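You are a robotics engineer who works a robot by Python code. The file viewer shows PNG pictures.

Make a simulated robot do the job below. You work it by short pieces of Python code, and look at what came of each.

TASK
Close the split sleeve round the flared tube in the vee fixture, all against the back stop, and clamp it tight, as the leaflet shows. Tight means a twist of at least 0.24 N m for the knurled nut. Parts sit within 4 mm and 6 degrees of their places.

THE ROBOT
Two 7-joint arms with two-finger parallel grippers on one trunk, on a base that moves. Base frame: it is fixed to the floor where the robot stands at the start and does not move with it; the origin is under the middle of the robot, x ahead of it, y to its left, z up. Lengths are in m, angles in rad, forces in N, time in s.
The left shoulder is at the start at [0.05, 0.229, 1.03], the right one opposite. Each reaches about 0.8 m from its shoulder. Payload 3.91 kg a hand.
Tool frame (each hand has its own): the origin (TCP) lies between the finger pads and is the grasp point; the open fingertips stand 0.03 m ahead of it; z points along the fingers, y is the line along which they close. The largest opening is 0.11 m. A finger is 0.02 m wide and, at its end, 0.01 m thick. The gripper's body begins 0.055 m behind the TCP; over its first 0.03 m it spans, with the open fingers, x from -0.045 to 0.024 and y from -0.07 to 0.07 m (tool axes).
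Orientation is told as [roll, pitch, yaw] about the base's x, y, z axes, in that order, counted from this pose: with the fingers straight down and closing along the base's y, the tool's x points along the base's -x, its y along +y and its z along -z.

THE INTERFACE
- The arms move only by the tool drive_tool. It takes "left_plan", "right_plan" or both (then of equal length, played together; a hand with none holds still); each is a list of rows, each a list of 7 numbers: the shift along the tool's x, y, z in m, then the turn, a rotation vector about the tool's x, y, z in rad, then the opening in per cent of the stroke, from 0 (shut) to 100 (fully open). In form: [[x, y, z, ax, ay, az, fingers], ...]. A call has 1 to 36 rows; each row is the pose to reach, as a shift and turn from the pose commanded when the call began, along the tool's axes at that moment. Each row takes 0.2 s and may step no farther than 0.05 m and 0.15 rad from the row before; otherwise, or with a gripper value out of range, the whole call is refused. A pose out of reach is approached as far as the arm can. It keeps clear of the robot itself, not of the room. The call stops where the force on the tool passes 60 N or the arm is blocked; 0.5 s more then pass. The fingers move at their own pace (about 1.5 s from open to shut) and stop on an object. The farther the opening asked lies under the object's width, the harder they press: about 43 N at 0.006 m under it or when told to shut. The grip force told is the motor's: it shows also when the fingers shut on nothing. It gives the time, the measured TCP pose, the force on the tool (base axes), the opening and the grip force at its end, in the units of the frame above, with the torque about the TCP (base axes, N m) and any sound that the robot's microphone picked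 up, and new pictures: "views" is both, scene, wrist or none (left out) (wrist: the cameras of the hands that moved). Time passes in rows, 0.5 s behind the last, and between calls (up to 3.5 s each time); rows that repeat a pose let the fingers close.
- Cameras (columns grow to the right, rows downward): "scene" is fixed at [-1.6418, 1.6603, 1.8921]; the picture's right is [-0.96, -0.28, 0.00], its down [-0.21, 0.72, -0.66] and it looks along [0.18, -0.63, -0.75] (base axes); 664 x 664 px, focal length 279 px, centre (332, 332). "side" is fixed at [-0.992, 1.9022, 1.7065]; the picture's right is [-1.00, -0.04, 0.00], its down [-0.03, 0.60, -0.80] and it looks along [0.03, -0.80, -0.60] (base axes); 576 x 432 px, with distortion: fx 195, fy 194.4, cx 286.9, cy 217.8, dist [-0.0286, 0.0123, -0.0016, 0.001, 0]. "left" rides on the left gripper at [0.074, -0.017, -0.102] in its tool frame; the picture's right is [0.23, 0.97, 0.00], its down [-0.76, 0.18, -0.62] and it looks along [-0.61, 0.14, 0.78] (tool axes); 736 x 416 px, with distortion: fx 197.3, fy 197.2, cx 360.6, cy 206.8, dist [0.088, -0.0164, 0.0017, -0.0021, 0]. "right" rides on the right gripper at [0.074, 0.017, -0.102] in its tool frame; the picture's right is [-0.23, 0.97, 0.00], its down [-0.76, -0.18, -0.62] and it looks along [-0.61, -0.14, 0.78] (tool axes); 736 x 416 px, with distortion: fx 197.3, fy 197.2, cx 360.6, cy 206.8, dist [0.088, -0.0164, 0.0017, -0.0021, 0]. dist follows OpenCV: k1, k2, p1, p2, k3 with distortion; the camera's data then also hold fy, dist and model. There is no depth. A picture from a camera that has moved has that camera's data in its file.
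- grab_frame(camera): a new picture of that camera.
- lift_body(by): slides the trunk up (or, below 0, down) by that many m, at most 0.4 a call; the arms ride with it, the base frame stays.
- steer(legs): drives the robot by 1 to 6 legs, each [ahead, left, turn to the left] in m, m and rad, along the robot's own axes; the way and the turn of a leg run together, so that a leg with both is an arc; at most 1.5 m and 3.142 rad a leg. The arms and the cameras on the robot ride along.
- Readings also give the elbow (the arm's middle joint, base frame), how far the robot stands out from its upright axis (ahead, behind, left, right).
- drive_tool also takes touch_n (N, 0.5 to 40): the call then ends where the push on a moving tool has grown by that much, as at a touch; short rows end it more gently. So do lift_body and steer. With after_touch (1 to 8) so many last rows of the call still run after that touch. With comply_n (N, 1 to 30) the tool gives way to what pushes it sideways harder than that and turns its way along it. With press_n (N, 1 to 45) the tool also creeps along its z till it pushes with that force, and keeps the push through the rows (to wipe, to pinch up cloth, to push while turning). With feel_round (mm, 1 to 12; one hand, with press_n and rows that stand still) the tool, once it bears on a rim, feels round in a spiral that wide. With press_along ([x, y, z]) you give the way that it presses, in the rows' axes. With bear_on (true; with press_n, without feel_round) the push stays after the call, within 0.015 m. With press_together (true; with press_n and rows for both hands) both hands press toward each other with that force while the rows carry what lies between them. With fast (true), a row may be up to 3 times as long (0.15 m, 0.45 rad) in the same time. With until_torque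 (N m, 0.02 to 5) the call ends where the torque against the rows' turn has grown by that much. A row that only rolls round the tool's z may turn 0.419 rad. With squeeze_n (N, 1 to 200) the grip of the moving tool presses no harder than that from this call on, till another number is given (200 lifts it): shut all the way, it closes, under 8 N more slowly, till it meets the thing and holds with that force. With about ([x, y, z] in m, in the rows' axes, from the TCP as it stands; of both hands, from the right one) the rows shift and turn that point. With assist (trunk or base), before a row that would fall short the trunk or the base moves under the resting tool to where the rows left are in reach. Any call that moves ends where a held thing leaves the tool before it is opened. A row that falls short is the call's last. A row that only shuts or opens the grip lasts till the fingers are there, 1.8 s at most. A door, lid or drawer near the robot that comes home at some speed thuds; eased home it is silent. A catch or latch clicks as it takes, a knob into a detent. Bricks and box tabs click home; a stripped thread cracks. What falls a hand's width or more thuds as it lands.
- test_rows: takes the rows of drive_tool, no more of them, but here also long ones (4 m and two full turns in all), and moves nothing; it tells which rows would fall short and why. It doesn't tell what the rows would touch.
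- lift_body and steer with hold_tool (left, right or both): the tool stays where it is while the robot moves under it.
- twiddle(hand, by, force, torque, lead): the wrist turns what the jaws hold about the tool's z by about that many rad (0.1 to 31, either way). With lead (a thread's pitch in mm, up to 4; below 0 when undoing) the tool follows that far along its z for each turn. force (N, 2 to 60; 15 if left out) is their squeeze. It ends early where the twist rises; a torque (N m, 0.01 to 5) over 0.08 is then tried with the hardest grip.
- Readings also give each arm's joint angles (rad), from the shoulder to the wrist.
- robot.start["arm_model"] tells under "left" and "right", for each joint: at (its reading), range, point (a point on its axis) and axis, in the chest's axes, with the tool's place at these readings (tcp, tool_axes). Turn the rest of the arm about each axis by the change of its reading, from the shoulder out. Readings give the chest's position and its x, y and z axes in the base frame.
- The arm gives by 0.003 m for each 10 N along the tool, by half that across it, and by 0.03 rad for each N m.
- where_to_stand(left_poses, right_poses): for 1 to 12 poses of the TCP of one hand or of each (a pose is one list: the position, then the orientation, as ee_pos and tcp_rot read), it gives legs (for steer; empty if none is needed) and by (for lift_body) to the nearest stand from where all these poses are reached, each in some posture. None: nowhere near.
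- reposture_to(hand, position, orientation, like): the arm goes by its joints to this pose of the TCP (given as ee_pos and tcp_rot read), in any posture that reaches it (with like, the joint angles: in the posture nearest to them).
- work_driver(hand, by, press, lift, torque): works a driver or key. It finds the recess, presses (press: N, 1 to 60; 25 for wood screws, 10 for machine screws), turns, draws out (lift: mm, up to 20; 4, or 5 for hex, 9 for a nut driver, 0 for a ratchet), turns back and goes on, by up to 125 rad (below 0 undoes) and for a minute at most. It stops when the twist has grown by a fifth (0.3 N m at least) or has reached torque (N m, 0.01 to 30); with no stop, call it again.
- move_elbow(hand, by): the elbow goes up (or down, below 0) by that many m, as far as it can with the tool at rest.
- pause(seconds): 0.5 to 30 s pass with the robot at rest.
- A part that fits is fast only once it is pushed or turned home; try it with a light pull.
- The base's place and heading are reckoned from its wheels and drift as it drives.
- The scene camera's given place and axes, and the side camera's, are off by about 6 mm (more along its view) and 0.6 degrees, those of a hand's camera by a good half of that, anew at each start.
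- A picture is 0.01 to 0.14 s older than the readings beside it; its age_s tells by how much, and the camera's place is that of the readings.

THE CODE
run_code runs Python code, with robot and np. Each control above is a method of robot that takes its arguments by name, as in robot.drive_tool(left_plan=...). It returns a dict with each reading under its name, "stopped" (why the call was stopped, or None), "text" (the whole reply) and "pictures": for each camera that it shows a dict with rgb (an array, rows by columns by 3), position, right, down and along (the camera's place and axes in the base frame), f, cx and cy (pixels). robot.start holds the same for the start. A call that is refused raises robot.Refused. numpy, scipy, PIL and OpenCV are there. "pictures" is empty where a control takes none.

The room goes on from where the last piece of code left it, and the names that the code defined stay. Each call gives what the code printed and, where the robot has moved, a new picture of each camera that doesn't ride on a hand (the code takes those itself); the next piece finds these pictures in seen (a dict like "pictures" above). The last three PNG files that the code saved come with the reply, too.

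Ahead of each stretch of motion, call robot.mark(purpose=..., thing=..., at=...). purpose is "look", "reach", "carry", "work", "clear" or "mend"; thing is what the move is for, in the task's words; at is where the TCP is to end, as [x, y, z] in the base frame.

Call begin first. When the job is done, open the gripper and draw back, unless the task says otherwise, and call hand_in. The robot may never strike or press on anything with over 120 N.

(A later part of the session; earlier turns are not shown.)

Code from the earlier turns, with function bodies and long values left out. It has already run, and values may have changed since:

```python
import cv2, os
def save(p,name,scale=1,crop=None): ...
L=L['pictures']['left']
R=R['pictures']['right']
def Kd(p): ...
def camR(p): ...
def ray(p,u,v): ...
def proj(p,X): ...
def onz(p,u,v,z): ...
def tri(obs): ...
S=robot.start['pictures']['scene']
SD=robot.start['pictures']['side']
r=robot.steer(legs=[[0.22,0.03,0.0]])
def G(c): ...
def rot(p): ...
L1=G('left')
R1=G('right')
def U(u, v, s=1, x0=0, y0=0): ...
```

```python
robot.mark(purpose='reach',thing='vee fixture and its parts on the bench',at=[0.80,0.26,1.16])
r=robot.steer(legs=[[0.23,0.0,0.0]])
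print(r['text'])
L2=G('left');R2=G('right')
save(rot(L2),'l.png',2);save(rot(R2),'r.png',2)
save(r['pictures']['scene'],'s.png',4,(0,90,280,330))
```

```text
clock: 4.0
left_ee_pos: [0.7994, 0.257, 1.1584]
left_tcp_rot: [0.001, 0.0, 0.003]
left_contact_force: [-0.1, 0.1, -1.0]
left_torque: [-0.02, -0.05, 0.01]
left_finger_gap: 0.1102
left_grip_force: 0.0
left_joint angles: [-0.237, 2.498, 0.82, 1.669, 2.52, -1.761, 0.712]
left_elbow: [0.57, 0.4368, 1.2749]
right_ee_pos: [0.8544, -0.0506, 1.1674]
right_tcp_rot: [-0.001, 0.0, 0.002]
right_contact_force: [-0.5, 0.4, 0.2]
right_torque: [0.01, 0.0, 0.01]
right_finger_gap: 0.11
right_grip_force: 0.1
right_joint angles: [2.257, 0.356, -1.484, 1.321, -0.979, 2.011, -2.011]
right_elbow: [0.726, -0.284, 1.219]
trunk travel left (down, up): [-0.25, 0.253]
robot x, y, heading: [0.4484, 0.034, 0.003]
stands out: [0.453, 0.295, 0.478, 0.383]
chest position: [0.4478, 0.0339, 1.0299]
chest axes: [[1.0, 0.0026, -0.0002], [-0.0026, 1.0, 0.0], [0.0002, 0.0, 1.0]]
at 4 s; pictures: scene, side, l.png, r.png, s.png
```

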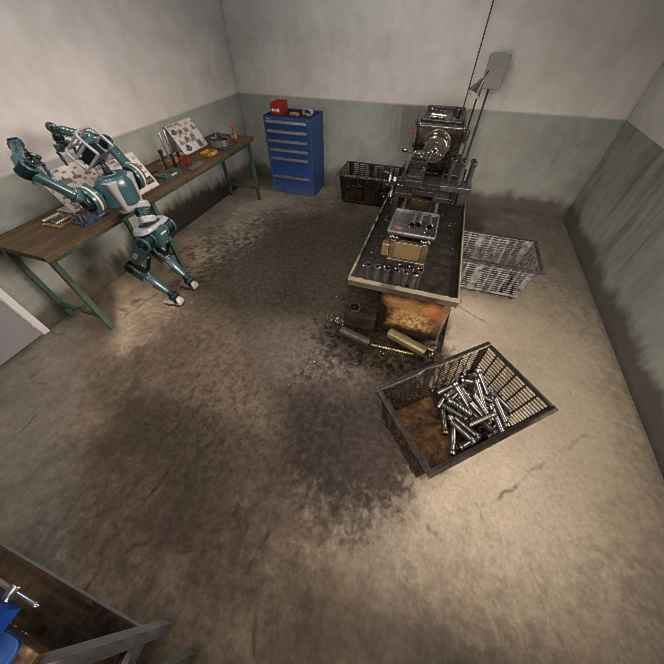

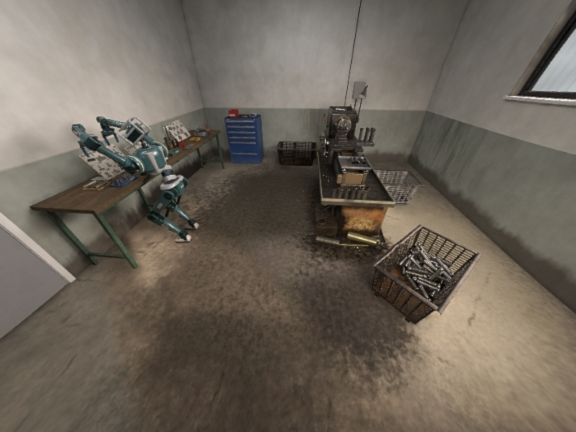

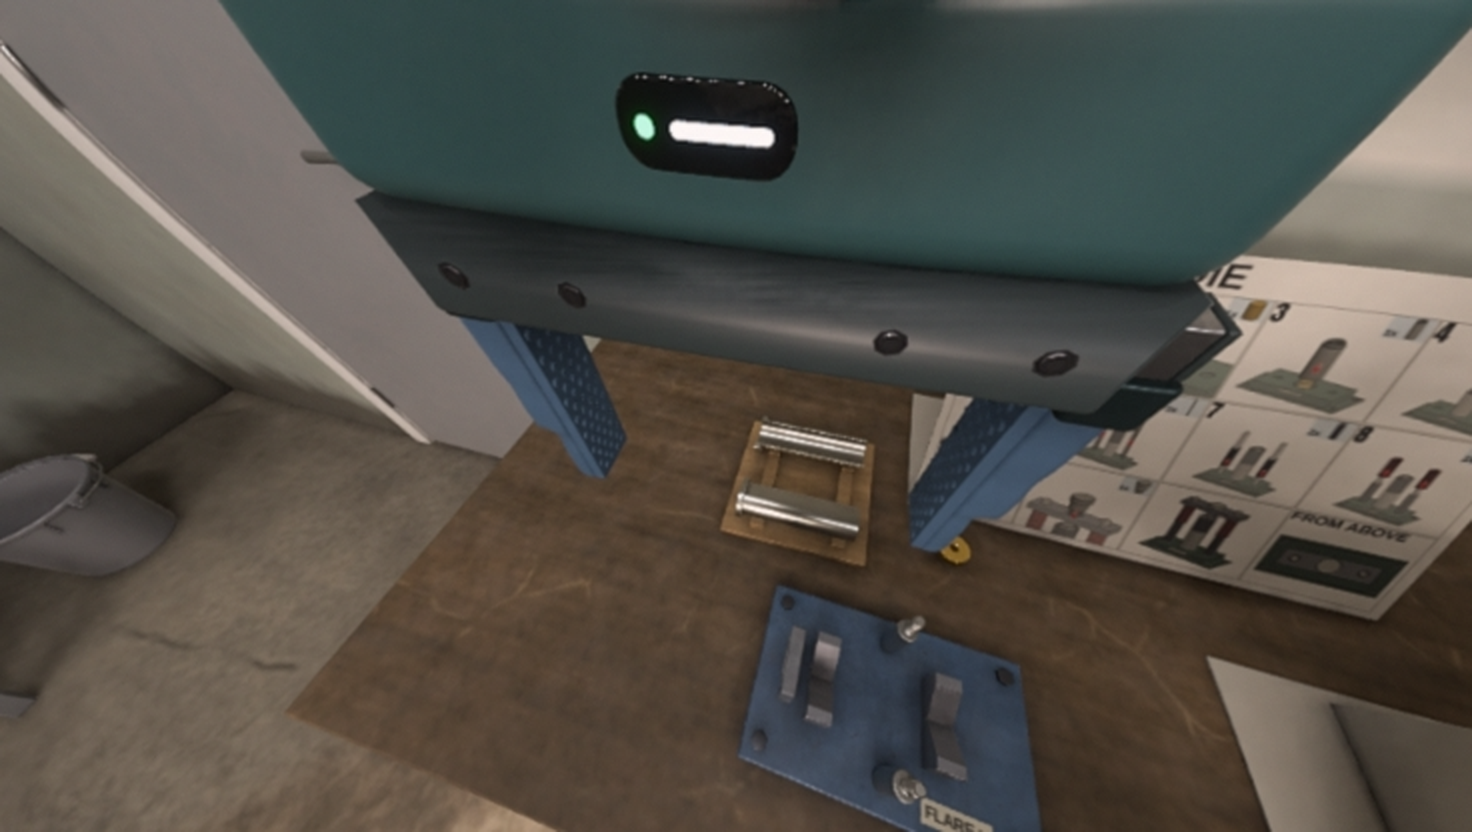

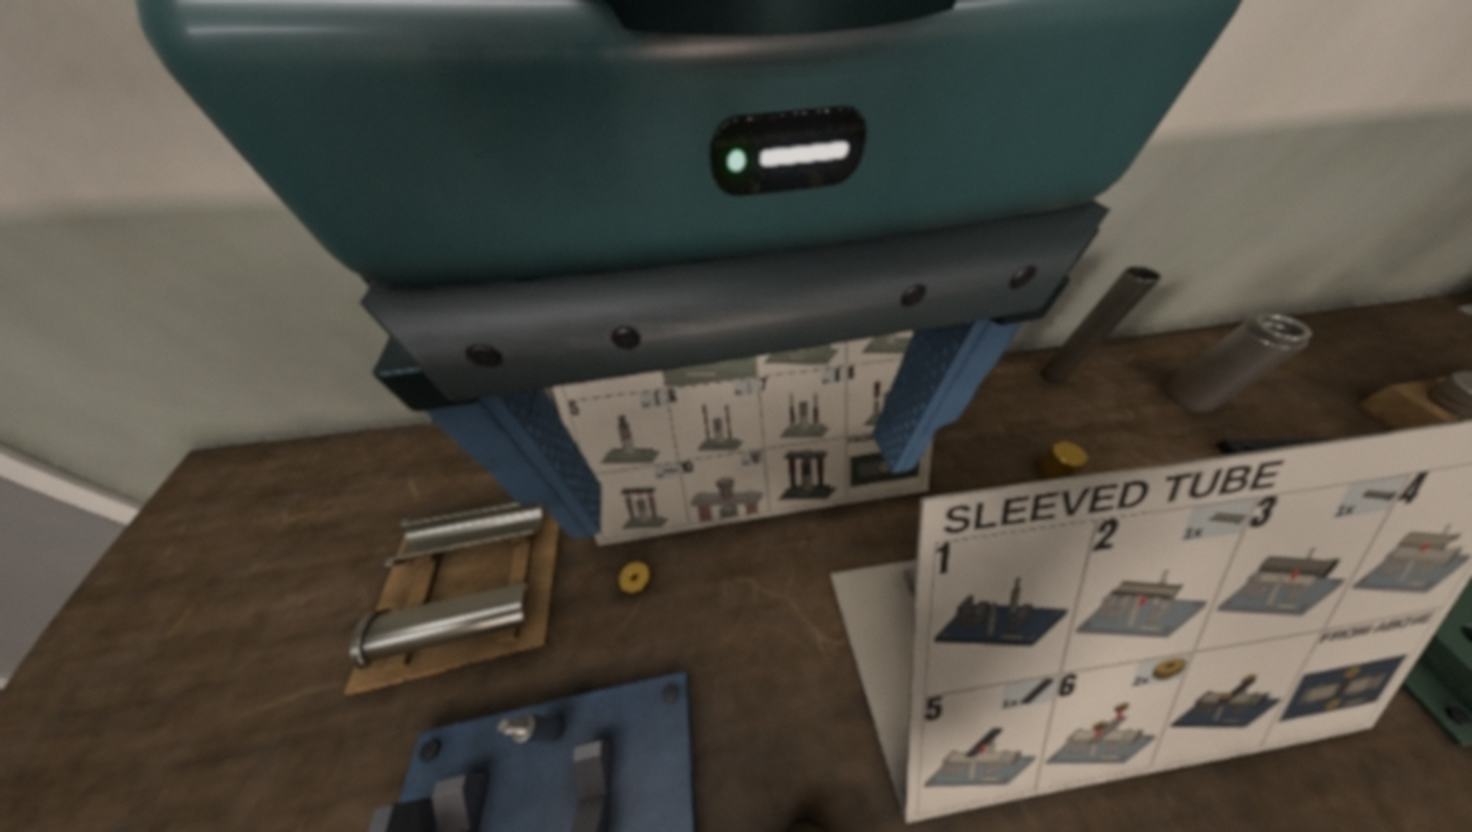

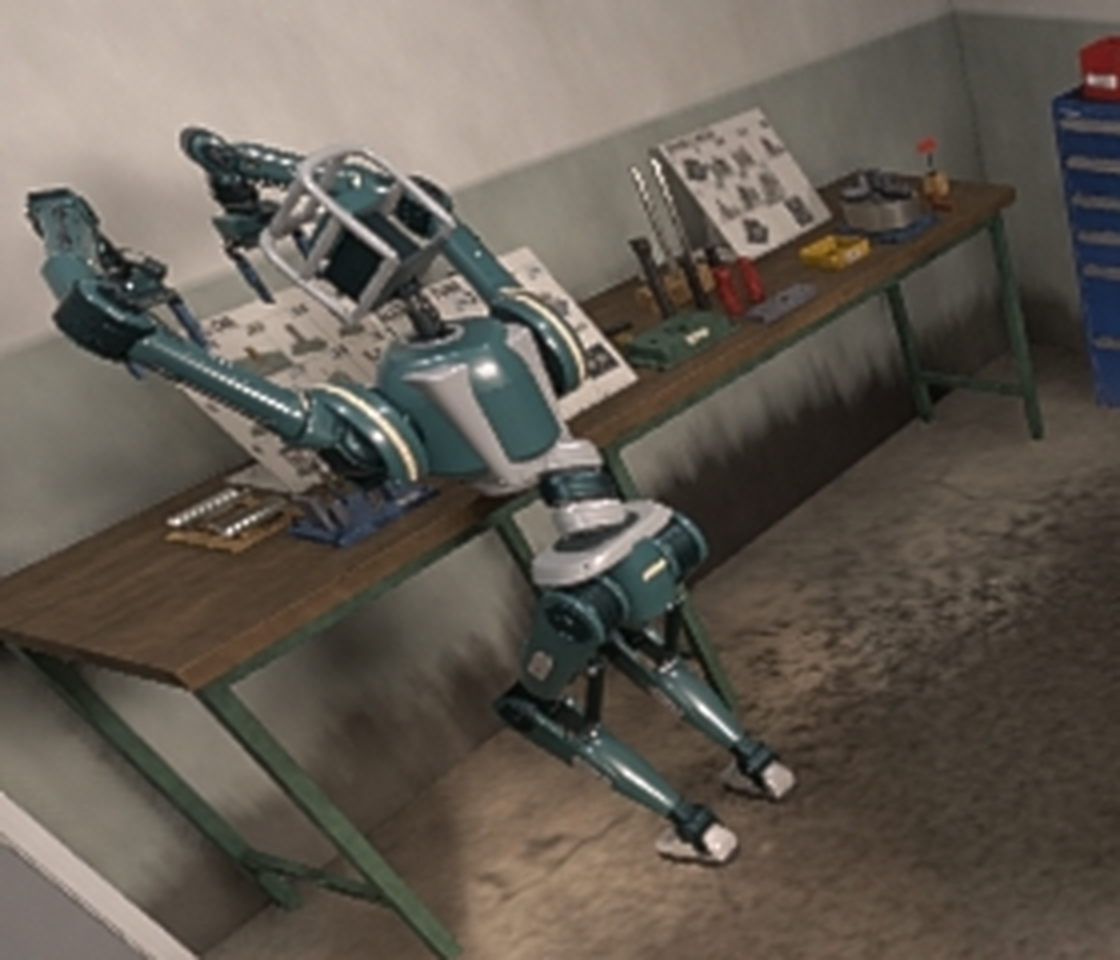

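```python
save(rot(R2),'r.png',5,(450,200,736,416))
save(rot(L2),'l.png',9,(350,195,500,300))
save(rot(R2),'r2.png',6,(500,110,736,260))
```

```text
at 4 s; pictures: r.png, l.png, r2.png
```

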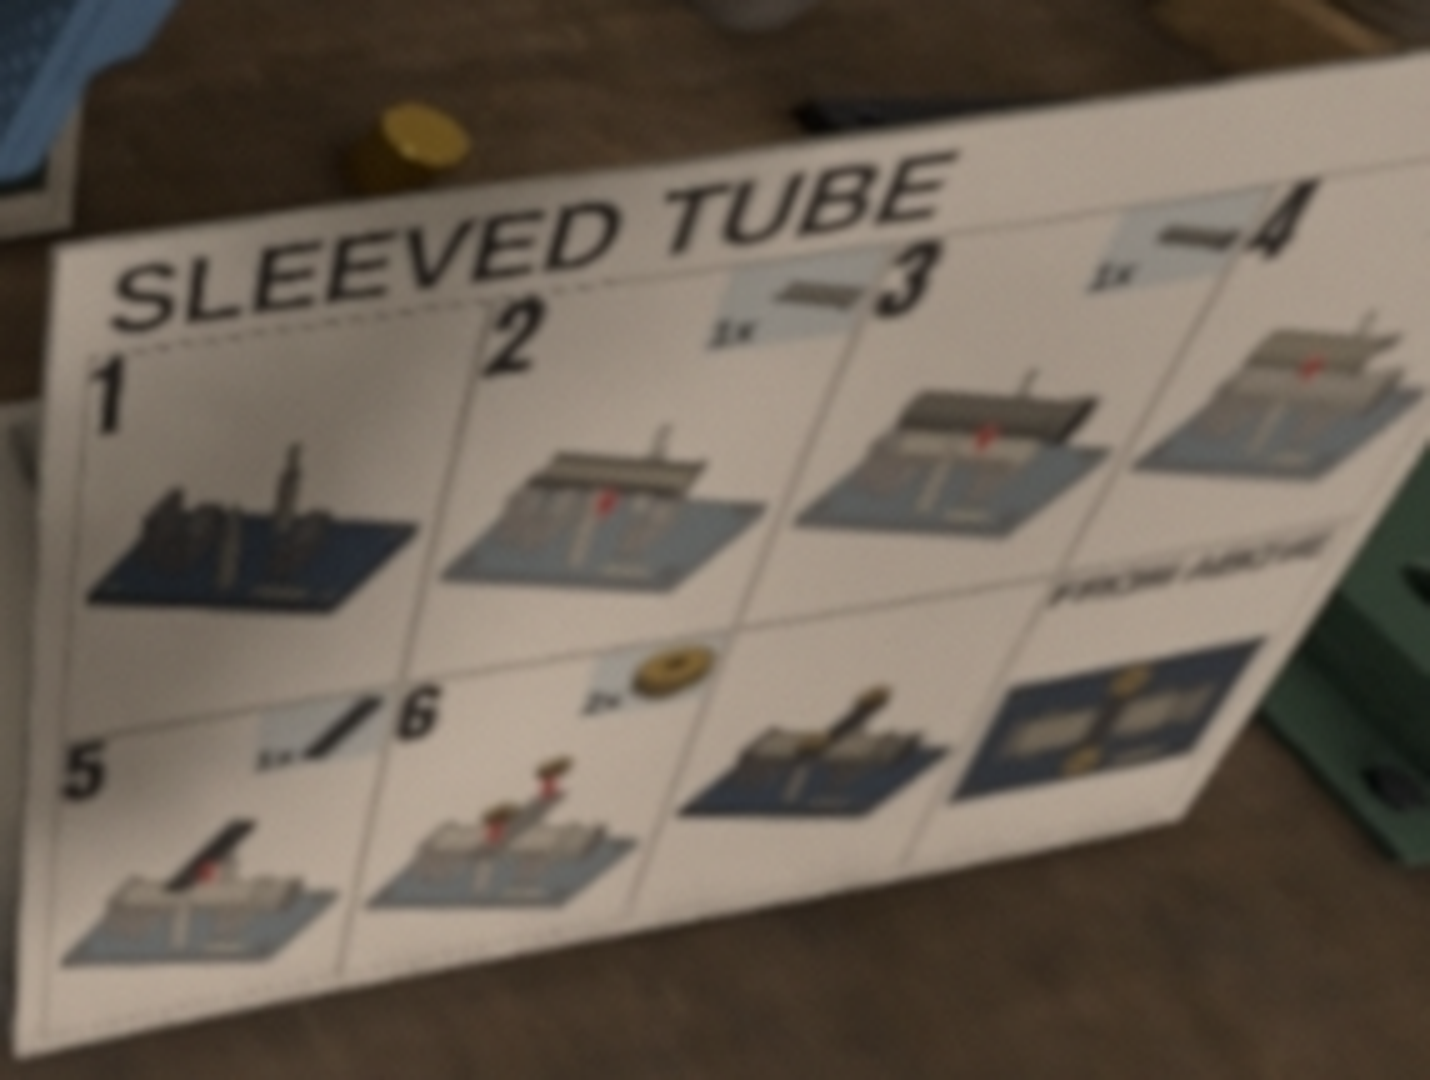

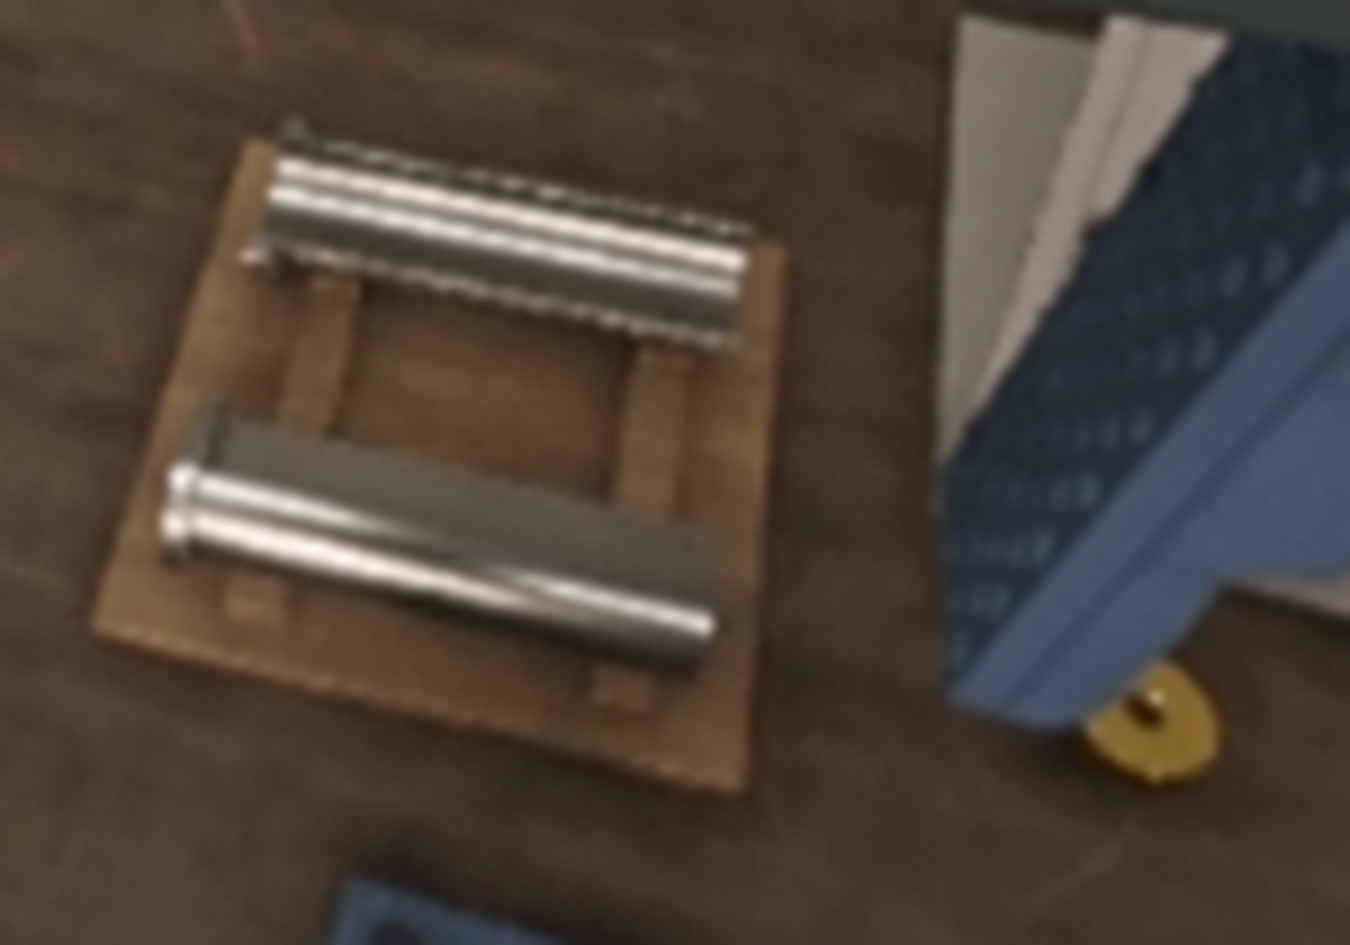

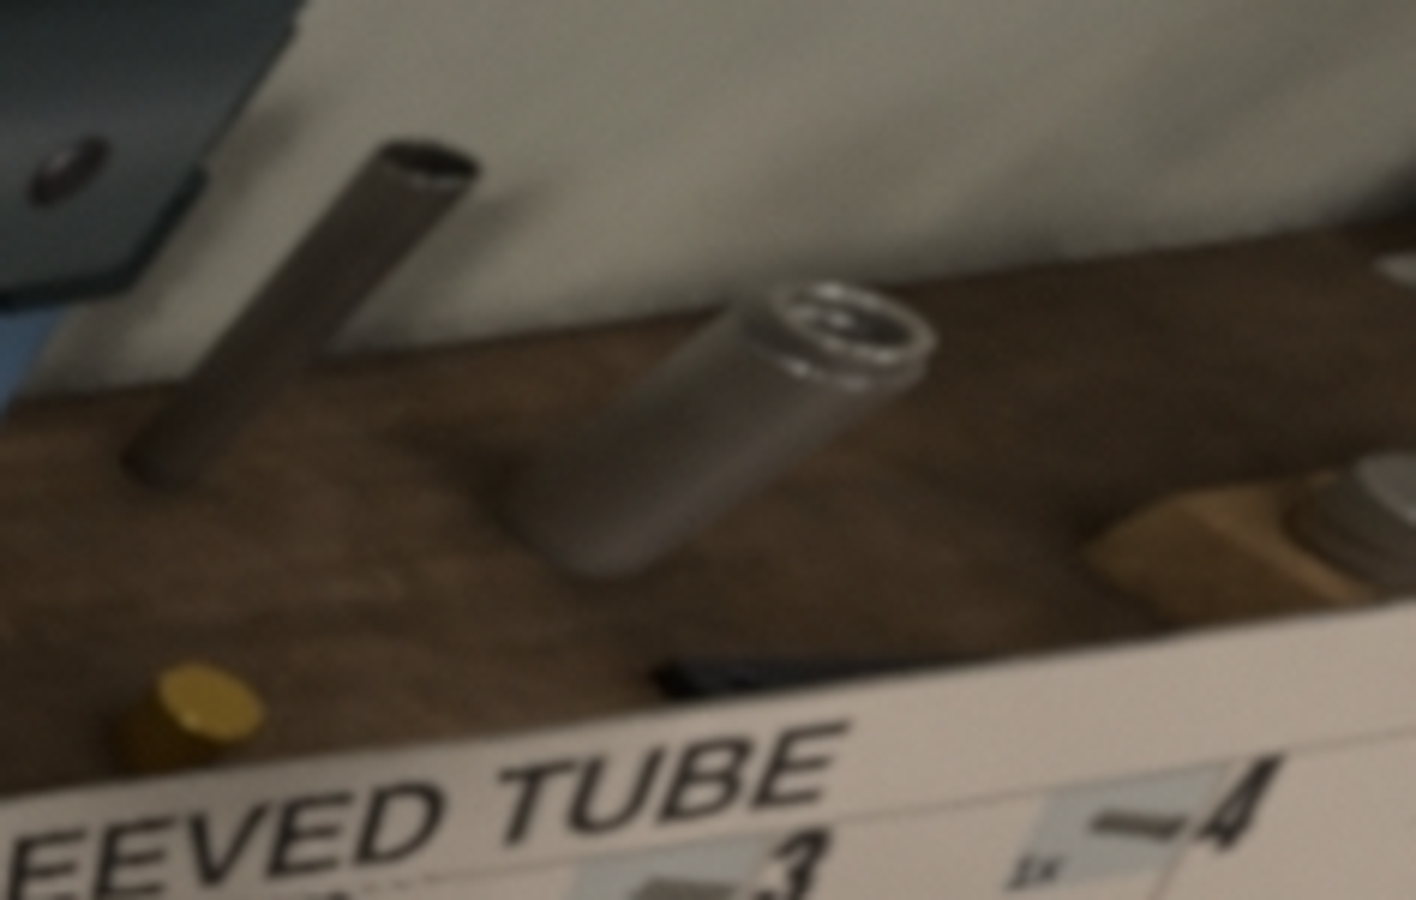

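```python
print('nut',tri([(L1,*U(940,398,2)),(R1,*U(627,419,2)),(R2,*U(633,576,2)),(L2,*U(1150,712,9,350,195))]))
print('fix BR',tri([(R1,*U(666,472,2)),(R2,*U(686,675,2)),(L2,*U(1019,665,2))]))
print('fix BL',tri([(L1,*U(808,423,2)),(R2,*U(421,734,2)),(L2,*U(778,587,2))]))
print('fix FL',tri([(L1,*U(785,508,2)),(R1,*U(442,616,2)),(L2,*U(739,754,2))]))
print('rack FL',tri([(L1,*U(762,392,2)),(R1,*U(421,479,2)),(L2,*U(723,530,2)),(R2,*U(346,692,2))]))
print('rack FR',tri([(L1,*U(874,409,2)),(L2,*U(865,563,2)),(R2,*U(546,644,2))]))
print('leaf TL',tri([(L1,*U(1408,301,2)),(R2,*U(922,497,2))]))
print('leaf BL',tri([(L1,*U(1178,608,2)),(R1,*U(811,543,2)),(R2,*U(907,821,2))]))
print('leaf BR',tri([(R1,*U(1143,492,2)),(R2,*U(1374,728,2))]))
print('leaf TR',tri([(R1,*U(1232,227,2)),(S,527/4,90+246/4)]))
print('leaf2 BL',tri([(R1,*U(600,404,2)),(R2,*U(599,544,2))]))
print('leaf2 BR',tri([(L1,*U(1252,431,2)),(L2,*U(1375,617,2)),(R2,*U(928,488,2))]))
zb=0.805
for nm,p,uv in [('flared base',R1,(1255,352)),('thin',R2,(1060,375)),('steel',R2,(1197,395)),('slug',R2,(1058,468)),('bar',R2,(1225,447)),('wood',R2,(1385,425)),('spacer1',R1,(1333,365)),('spacer2',R1,(1385,358))]:
    print(nm,onz(p,*U(*uv,2),zb))
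print('flared top',tri([(R1,*U(1390,252,2)),(R,268/2,647/2)]))
print('flared base',tri([(R1,*U(1255,352,2)),(R,350/2,552/2)]))
save(rot(R1),'r.png',7,(560,90,736,220))
save(rot(R),'r2.png',7,(520,10,720,170))
save(seen['side'],'sd.png',8,(60,100,240,220))
```

```text
nut (array([0.9404, 0.0569, 0.8181]), [0.0021, 0.002, 0.0037, 0.0013])
fix BR (array([0.8414, 0.012 , 0.8147]), [0.0028, 0.0026, 0.0022])
fix BL (array([0.8549, 0.2371, 0.8133]), [0.0031, 0.0033, 0.001])
fix FL (array([0.72  , 0.245 , 0.8114]), [0.0033, 0.004, 0.0016])
rack FL (array([0.9053, 0.3137, 0.806 ]), [0.0026, 0.0007, 0.0018, 0.0039])
rack FR (array([0.9022, 0.1466, 0.8104]), [0.0017, 0.0021, 0.0009])
leaf TL (array([ 0.8592, -0.1537,  1.0651]), [0.004, 0.004])
leaf BL (array([ 0.7093, -0.1472,  0.8077]), [0.0035, 0.0016, 0.004])
leaf BR (array([ 0.6866, -0.5622,  0.8048]), [0.0018, 0.0018])
leaf TR (array([ 0.7979, -0.5079,  1.1011]), [0.0154, 0.0154])
leaf2 BL (array([0.999 , 0.1019, 0.7934]), [0.0012, 0.0012])
leaf2 BR (array([ 0.9698, -0.3113,  0.8145]), [0.0038, 0.0014, 0.0029])
flared base [ 0.8599 -0.916   0.805 ]
thin [ 1.1131 -0.6054  0.805 ]
steel [ 1.0341 -0.7546  0.805 ]
slug [ 0.967  -0.4886  0.805 ]
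bar [ 0.9515 -0.7087  0.805 ]
wood [ 0.9373 -0.9288  0.805 ]
spacer1 [ 0.8112 -0.9909  0.805 ]
spacer2 [ 0.8058 -1.0751  0.805 ]
flared top (array([ 0.8588, -0.9153,  0.9678]), [0.0016, 0.0016])
flared base (array([ 0.8591, -0.9135,  0.8053]), [0.0009, 0.0009])
at 4 s; pictures: r.png, r2.png, sd.png
```

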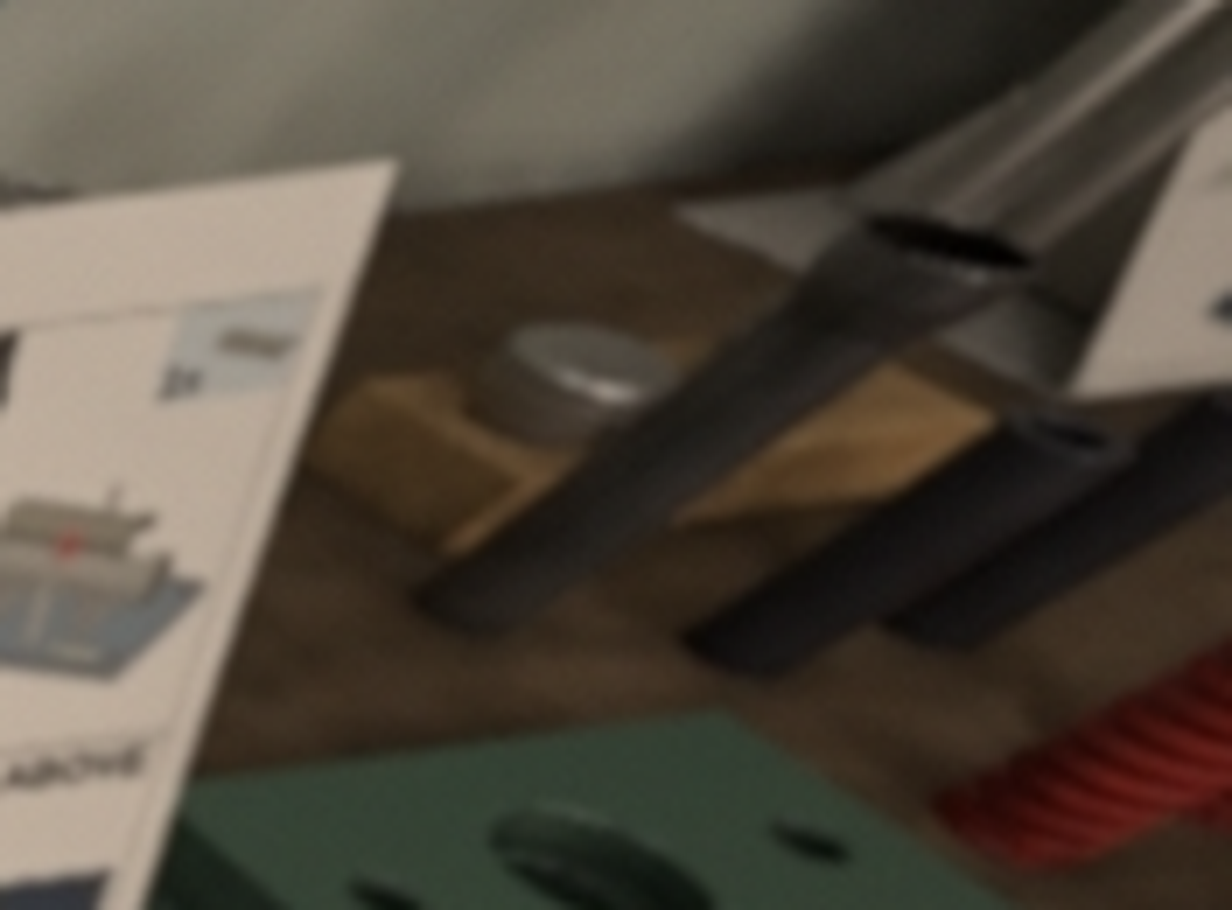

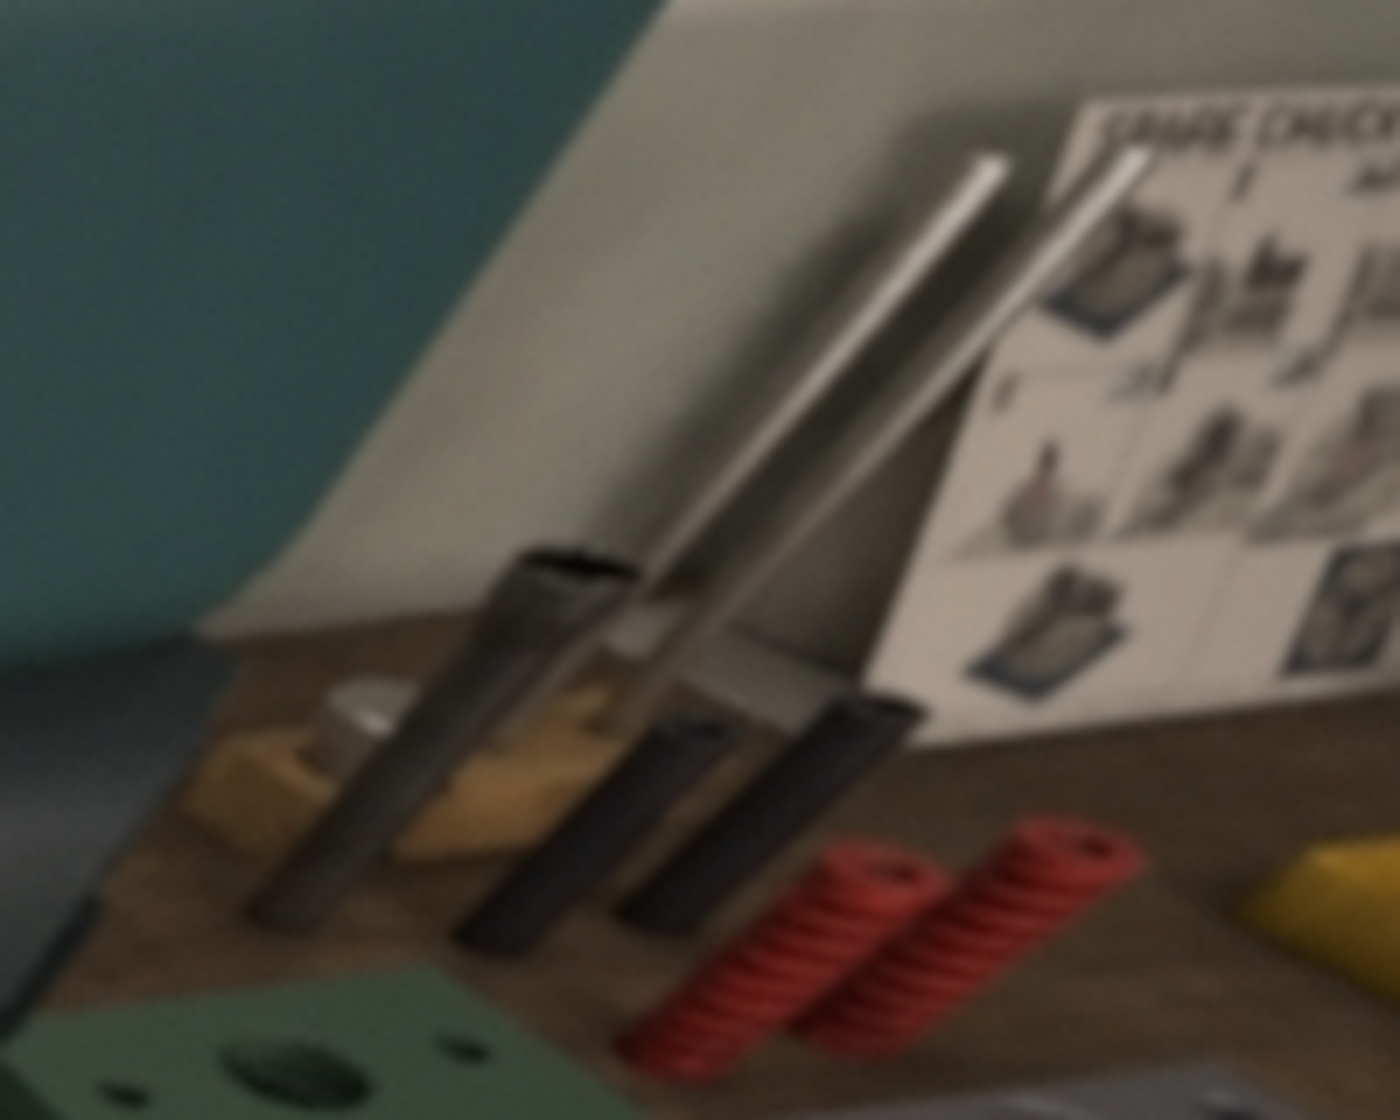

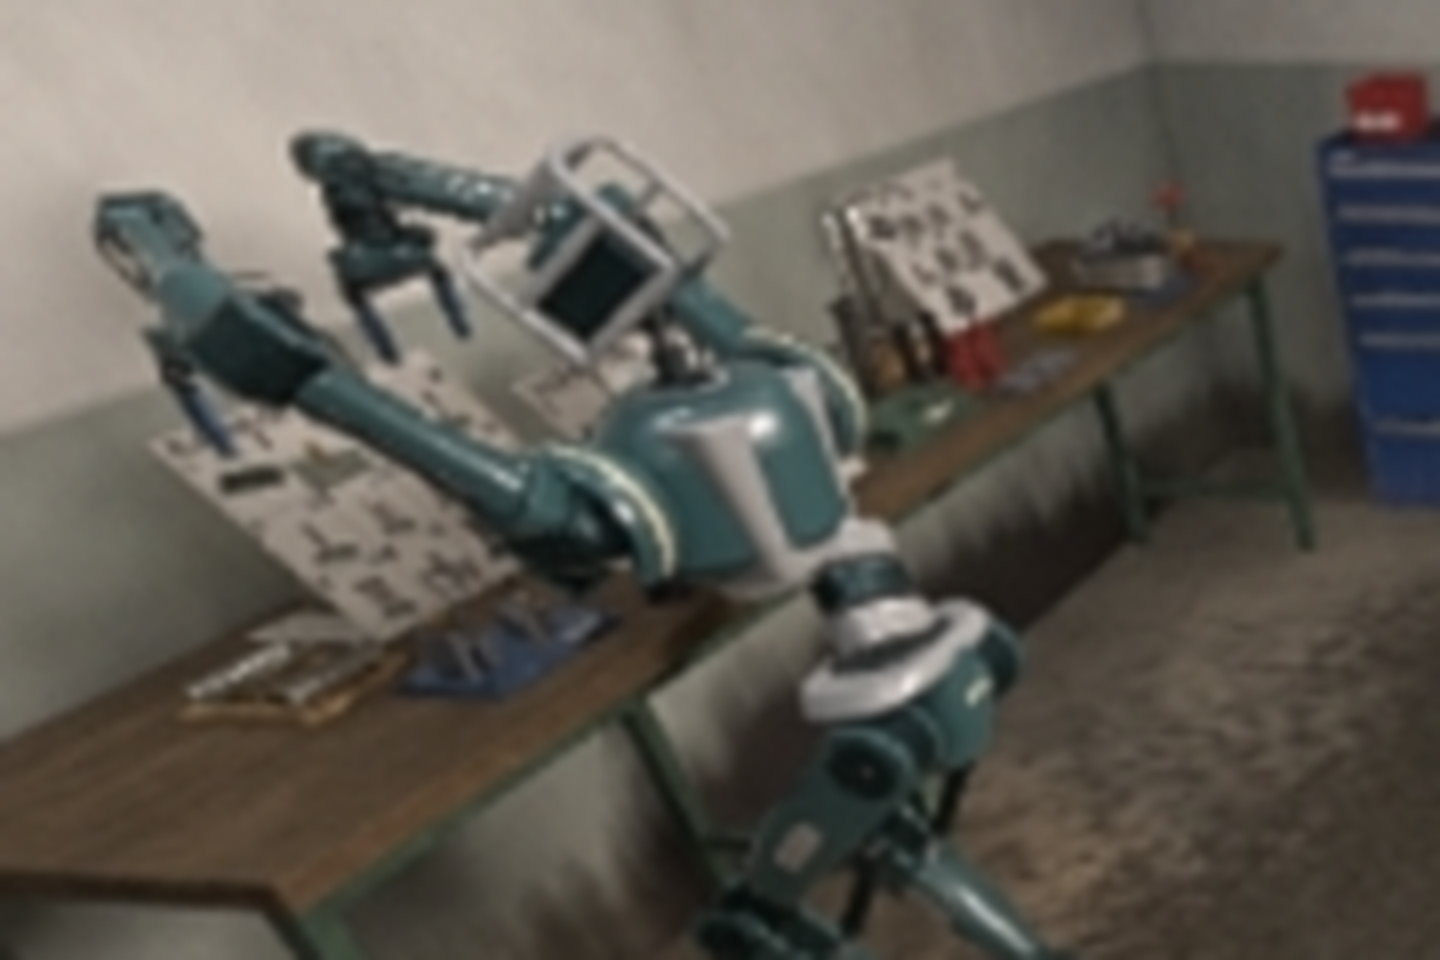

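```python
def sample(p,P):
    sh=P.shape[:-1]
    K,d=Kd(p)
    Xc=(P.reshape(-1,3)-np.array(p['position']))@camR(p)
    x=Xc[:,0]/Xc[:,2];y=Xc[:,1]/Xc[:,2];r2=x*x+y*y
    k=1+d[0]*r2+d[1]*r2*r2+d[4]*r2**3
    xd=x*k+2*d[2]*x*y+d[3]*(r2+2*x*x); yd=y*k+d[2]*(r2+2*y*y)+2*d[3]*x*y
    u=(K[0,0]*xd+K[0,2]);v=(K[1,1]*yd+K[1,2])
    bad=(Xc[:,2]<=0)|(r2>4.5);u[bad]=-10;v[bad]=-10
    return cv2.remap(np.ascontiguousarray(p['rgb']).astype(np.uint8),u.reshape(sh).astype(np.float32),v.reshape(sh).astype(np.float32),cv2.INTER_CUBIC)
def plane(p,O,ex,ey,w,h,res):
    a=np.arange(0,w,res);b=np.arange(0,h,res)
    P=np.array(O)+a[None,:,None]*np.array(ex)+b[:,None,None]*np.array(ey)
    return sample(p,P)
TL=np.array([0.8592,-0.1537,1.0651]);BL=np.array([0.7093,-0.1472,0.8077]);BR=np.array([0.6866,-0.5622,0.8048])
ex=(BR-BL)/np.linalg.norm(BR-BL);ey=(BL-TL)/np.linalg.norm(BL-TL)
def sharp(a,s,k): 
    a=a.astype(np.float32); return np.clip((a+k*(a-cv2.GaussianBlur(a,(0,0),s)))*1.2,0,255).astype(np.uint8)
save(sharp(plane(R2,TL,ex,ey,0.42,0.3,0.0003),7,1.2),'a.png')
save(sharp(plane(L,TL,ex,ey,0.42,0.3,0.0003),6,0.8),'b.png')
save(sharp(plane(R1,TL,ex,ey,0.42,0.3,0.0003),7,1.2),'c.png')
```

```text
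at 4 s; pictures: a.png, b.png, c.png
```

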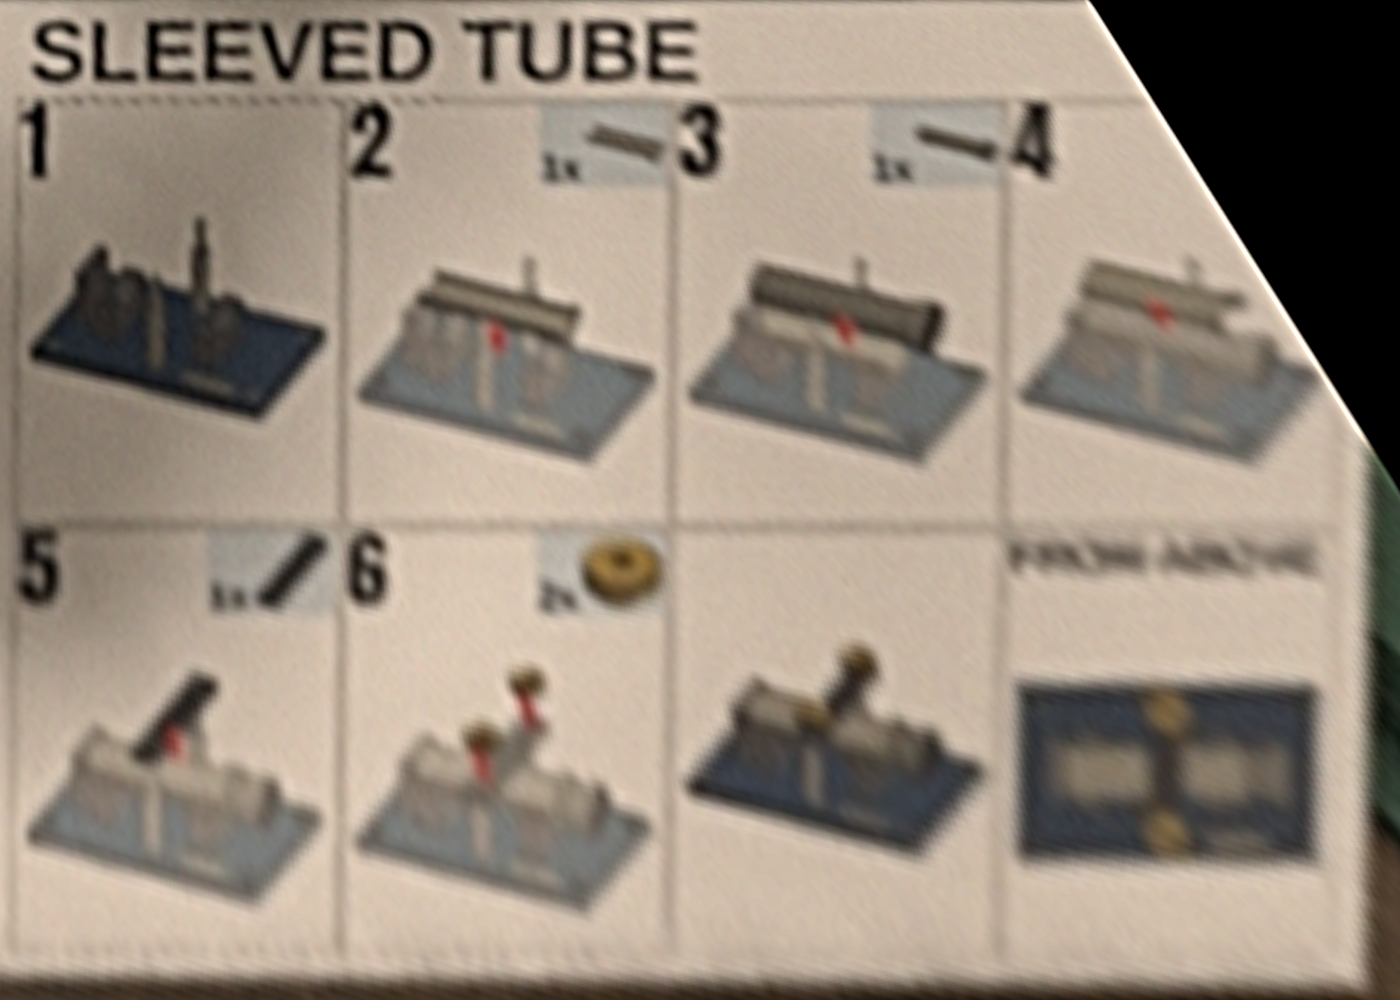

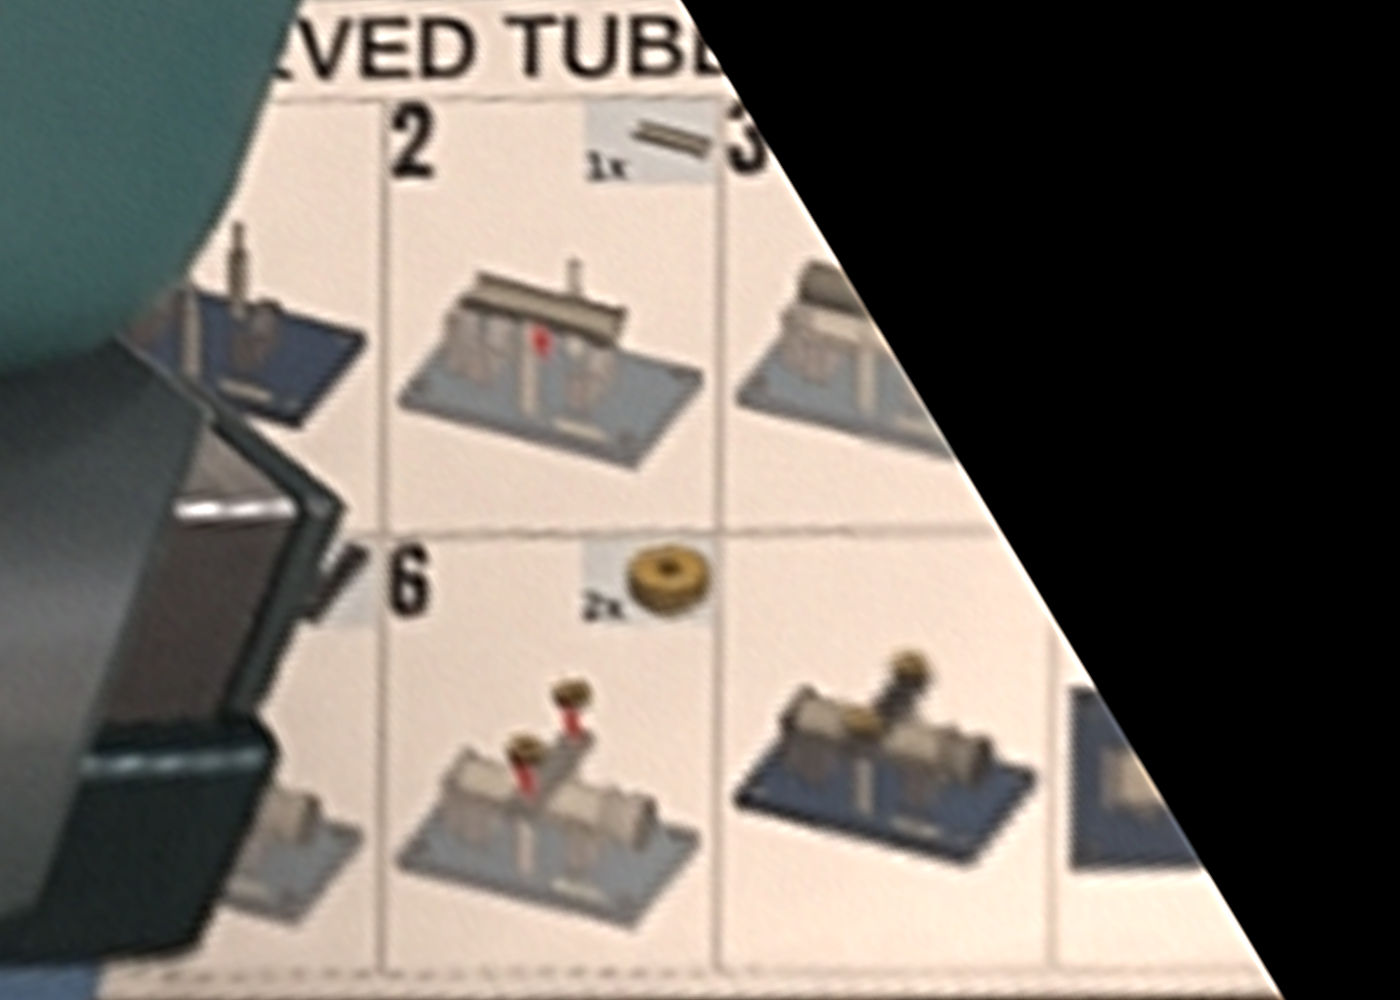

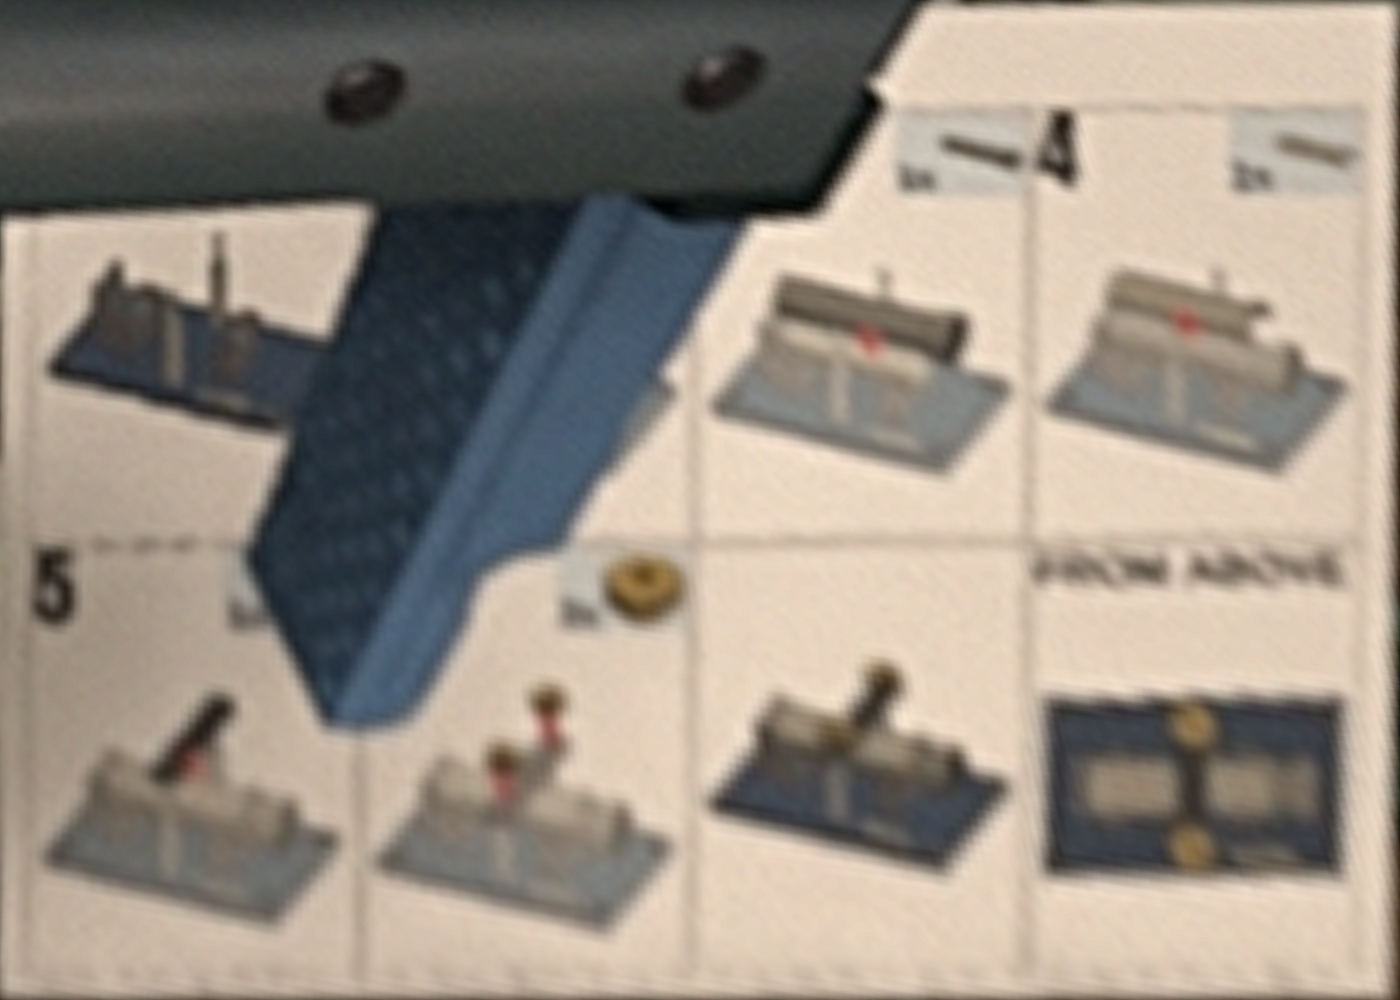

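```python
def top(p,x0,x1,y0,y1,z,res,grid=0.02,gain=1.3):
    # up = +x, left = +y
    a=plane(p,[x1,y1,z],[0,-1,0],[-1,0,0],y1-y0,x1-x0,res)
    a=np.clip(a.astype(float)*gain,0,255).astype(np.uint8).copy()
    if grid:
        for x in np.arange(np.ceil(x0/grid)*grid,x1,grid):
            v=int(round((x1-x)/res)); cv2.line(a,(0,v),(12,v),(0,255,0),1); cv2.putText(a,'%.2f'%x,(14,v+4),0,0.4,(0,255,0),1)
            for y in np.arange(np.ceil(y0/grid)*grid,y1,grid):
                u=int(round((y1-y)/res)); cv2.circle(a,(u,v),1,(0,255,0),-1)
        for y in np.arange(np.ceil(y0/grid)*grid,y1,grid):
            u=int(round((y1-y)/res)); cv2.line(a,(u,0),(u,12),(0,255,0),1); cv2.putText(a,'%.2f'%y,(u-14,24),0,0.4,(0,255,0),1)
    return a
save(top(L2,0.68,1.10,0.0,0.34,0.83,0.0004),'a.png')
save(top(R2,0.68,1.10,0.0,0.34,0.83,0.0004),'b.png')
save(rot(L2),'c.png',8,(360,285,530,416))
```

```text
at 4 s; pictures: a.png, b.png, c.png
```

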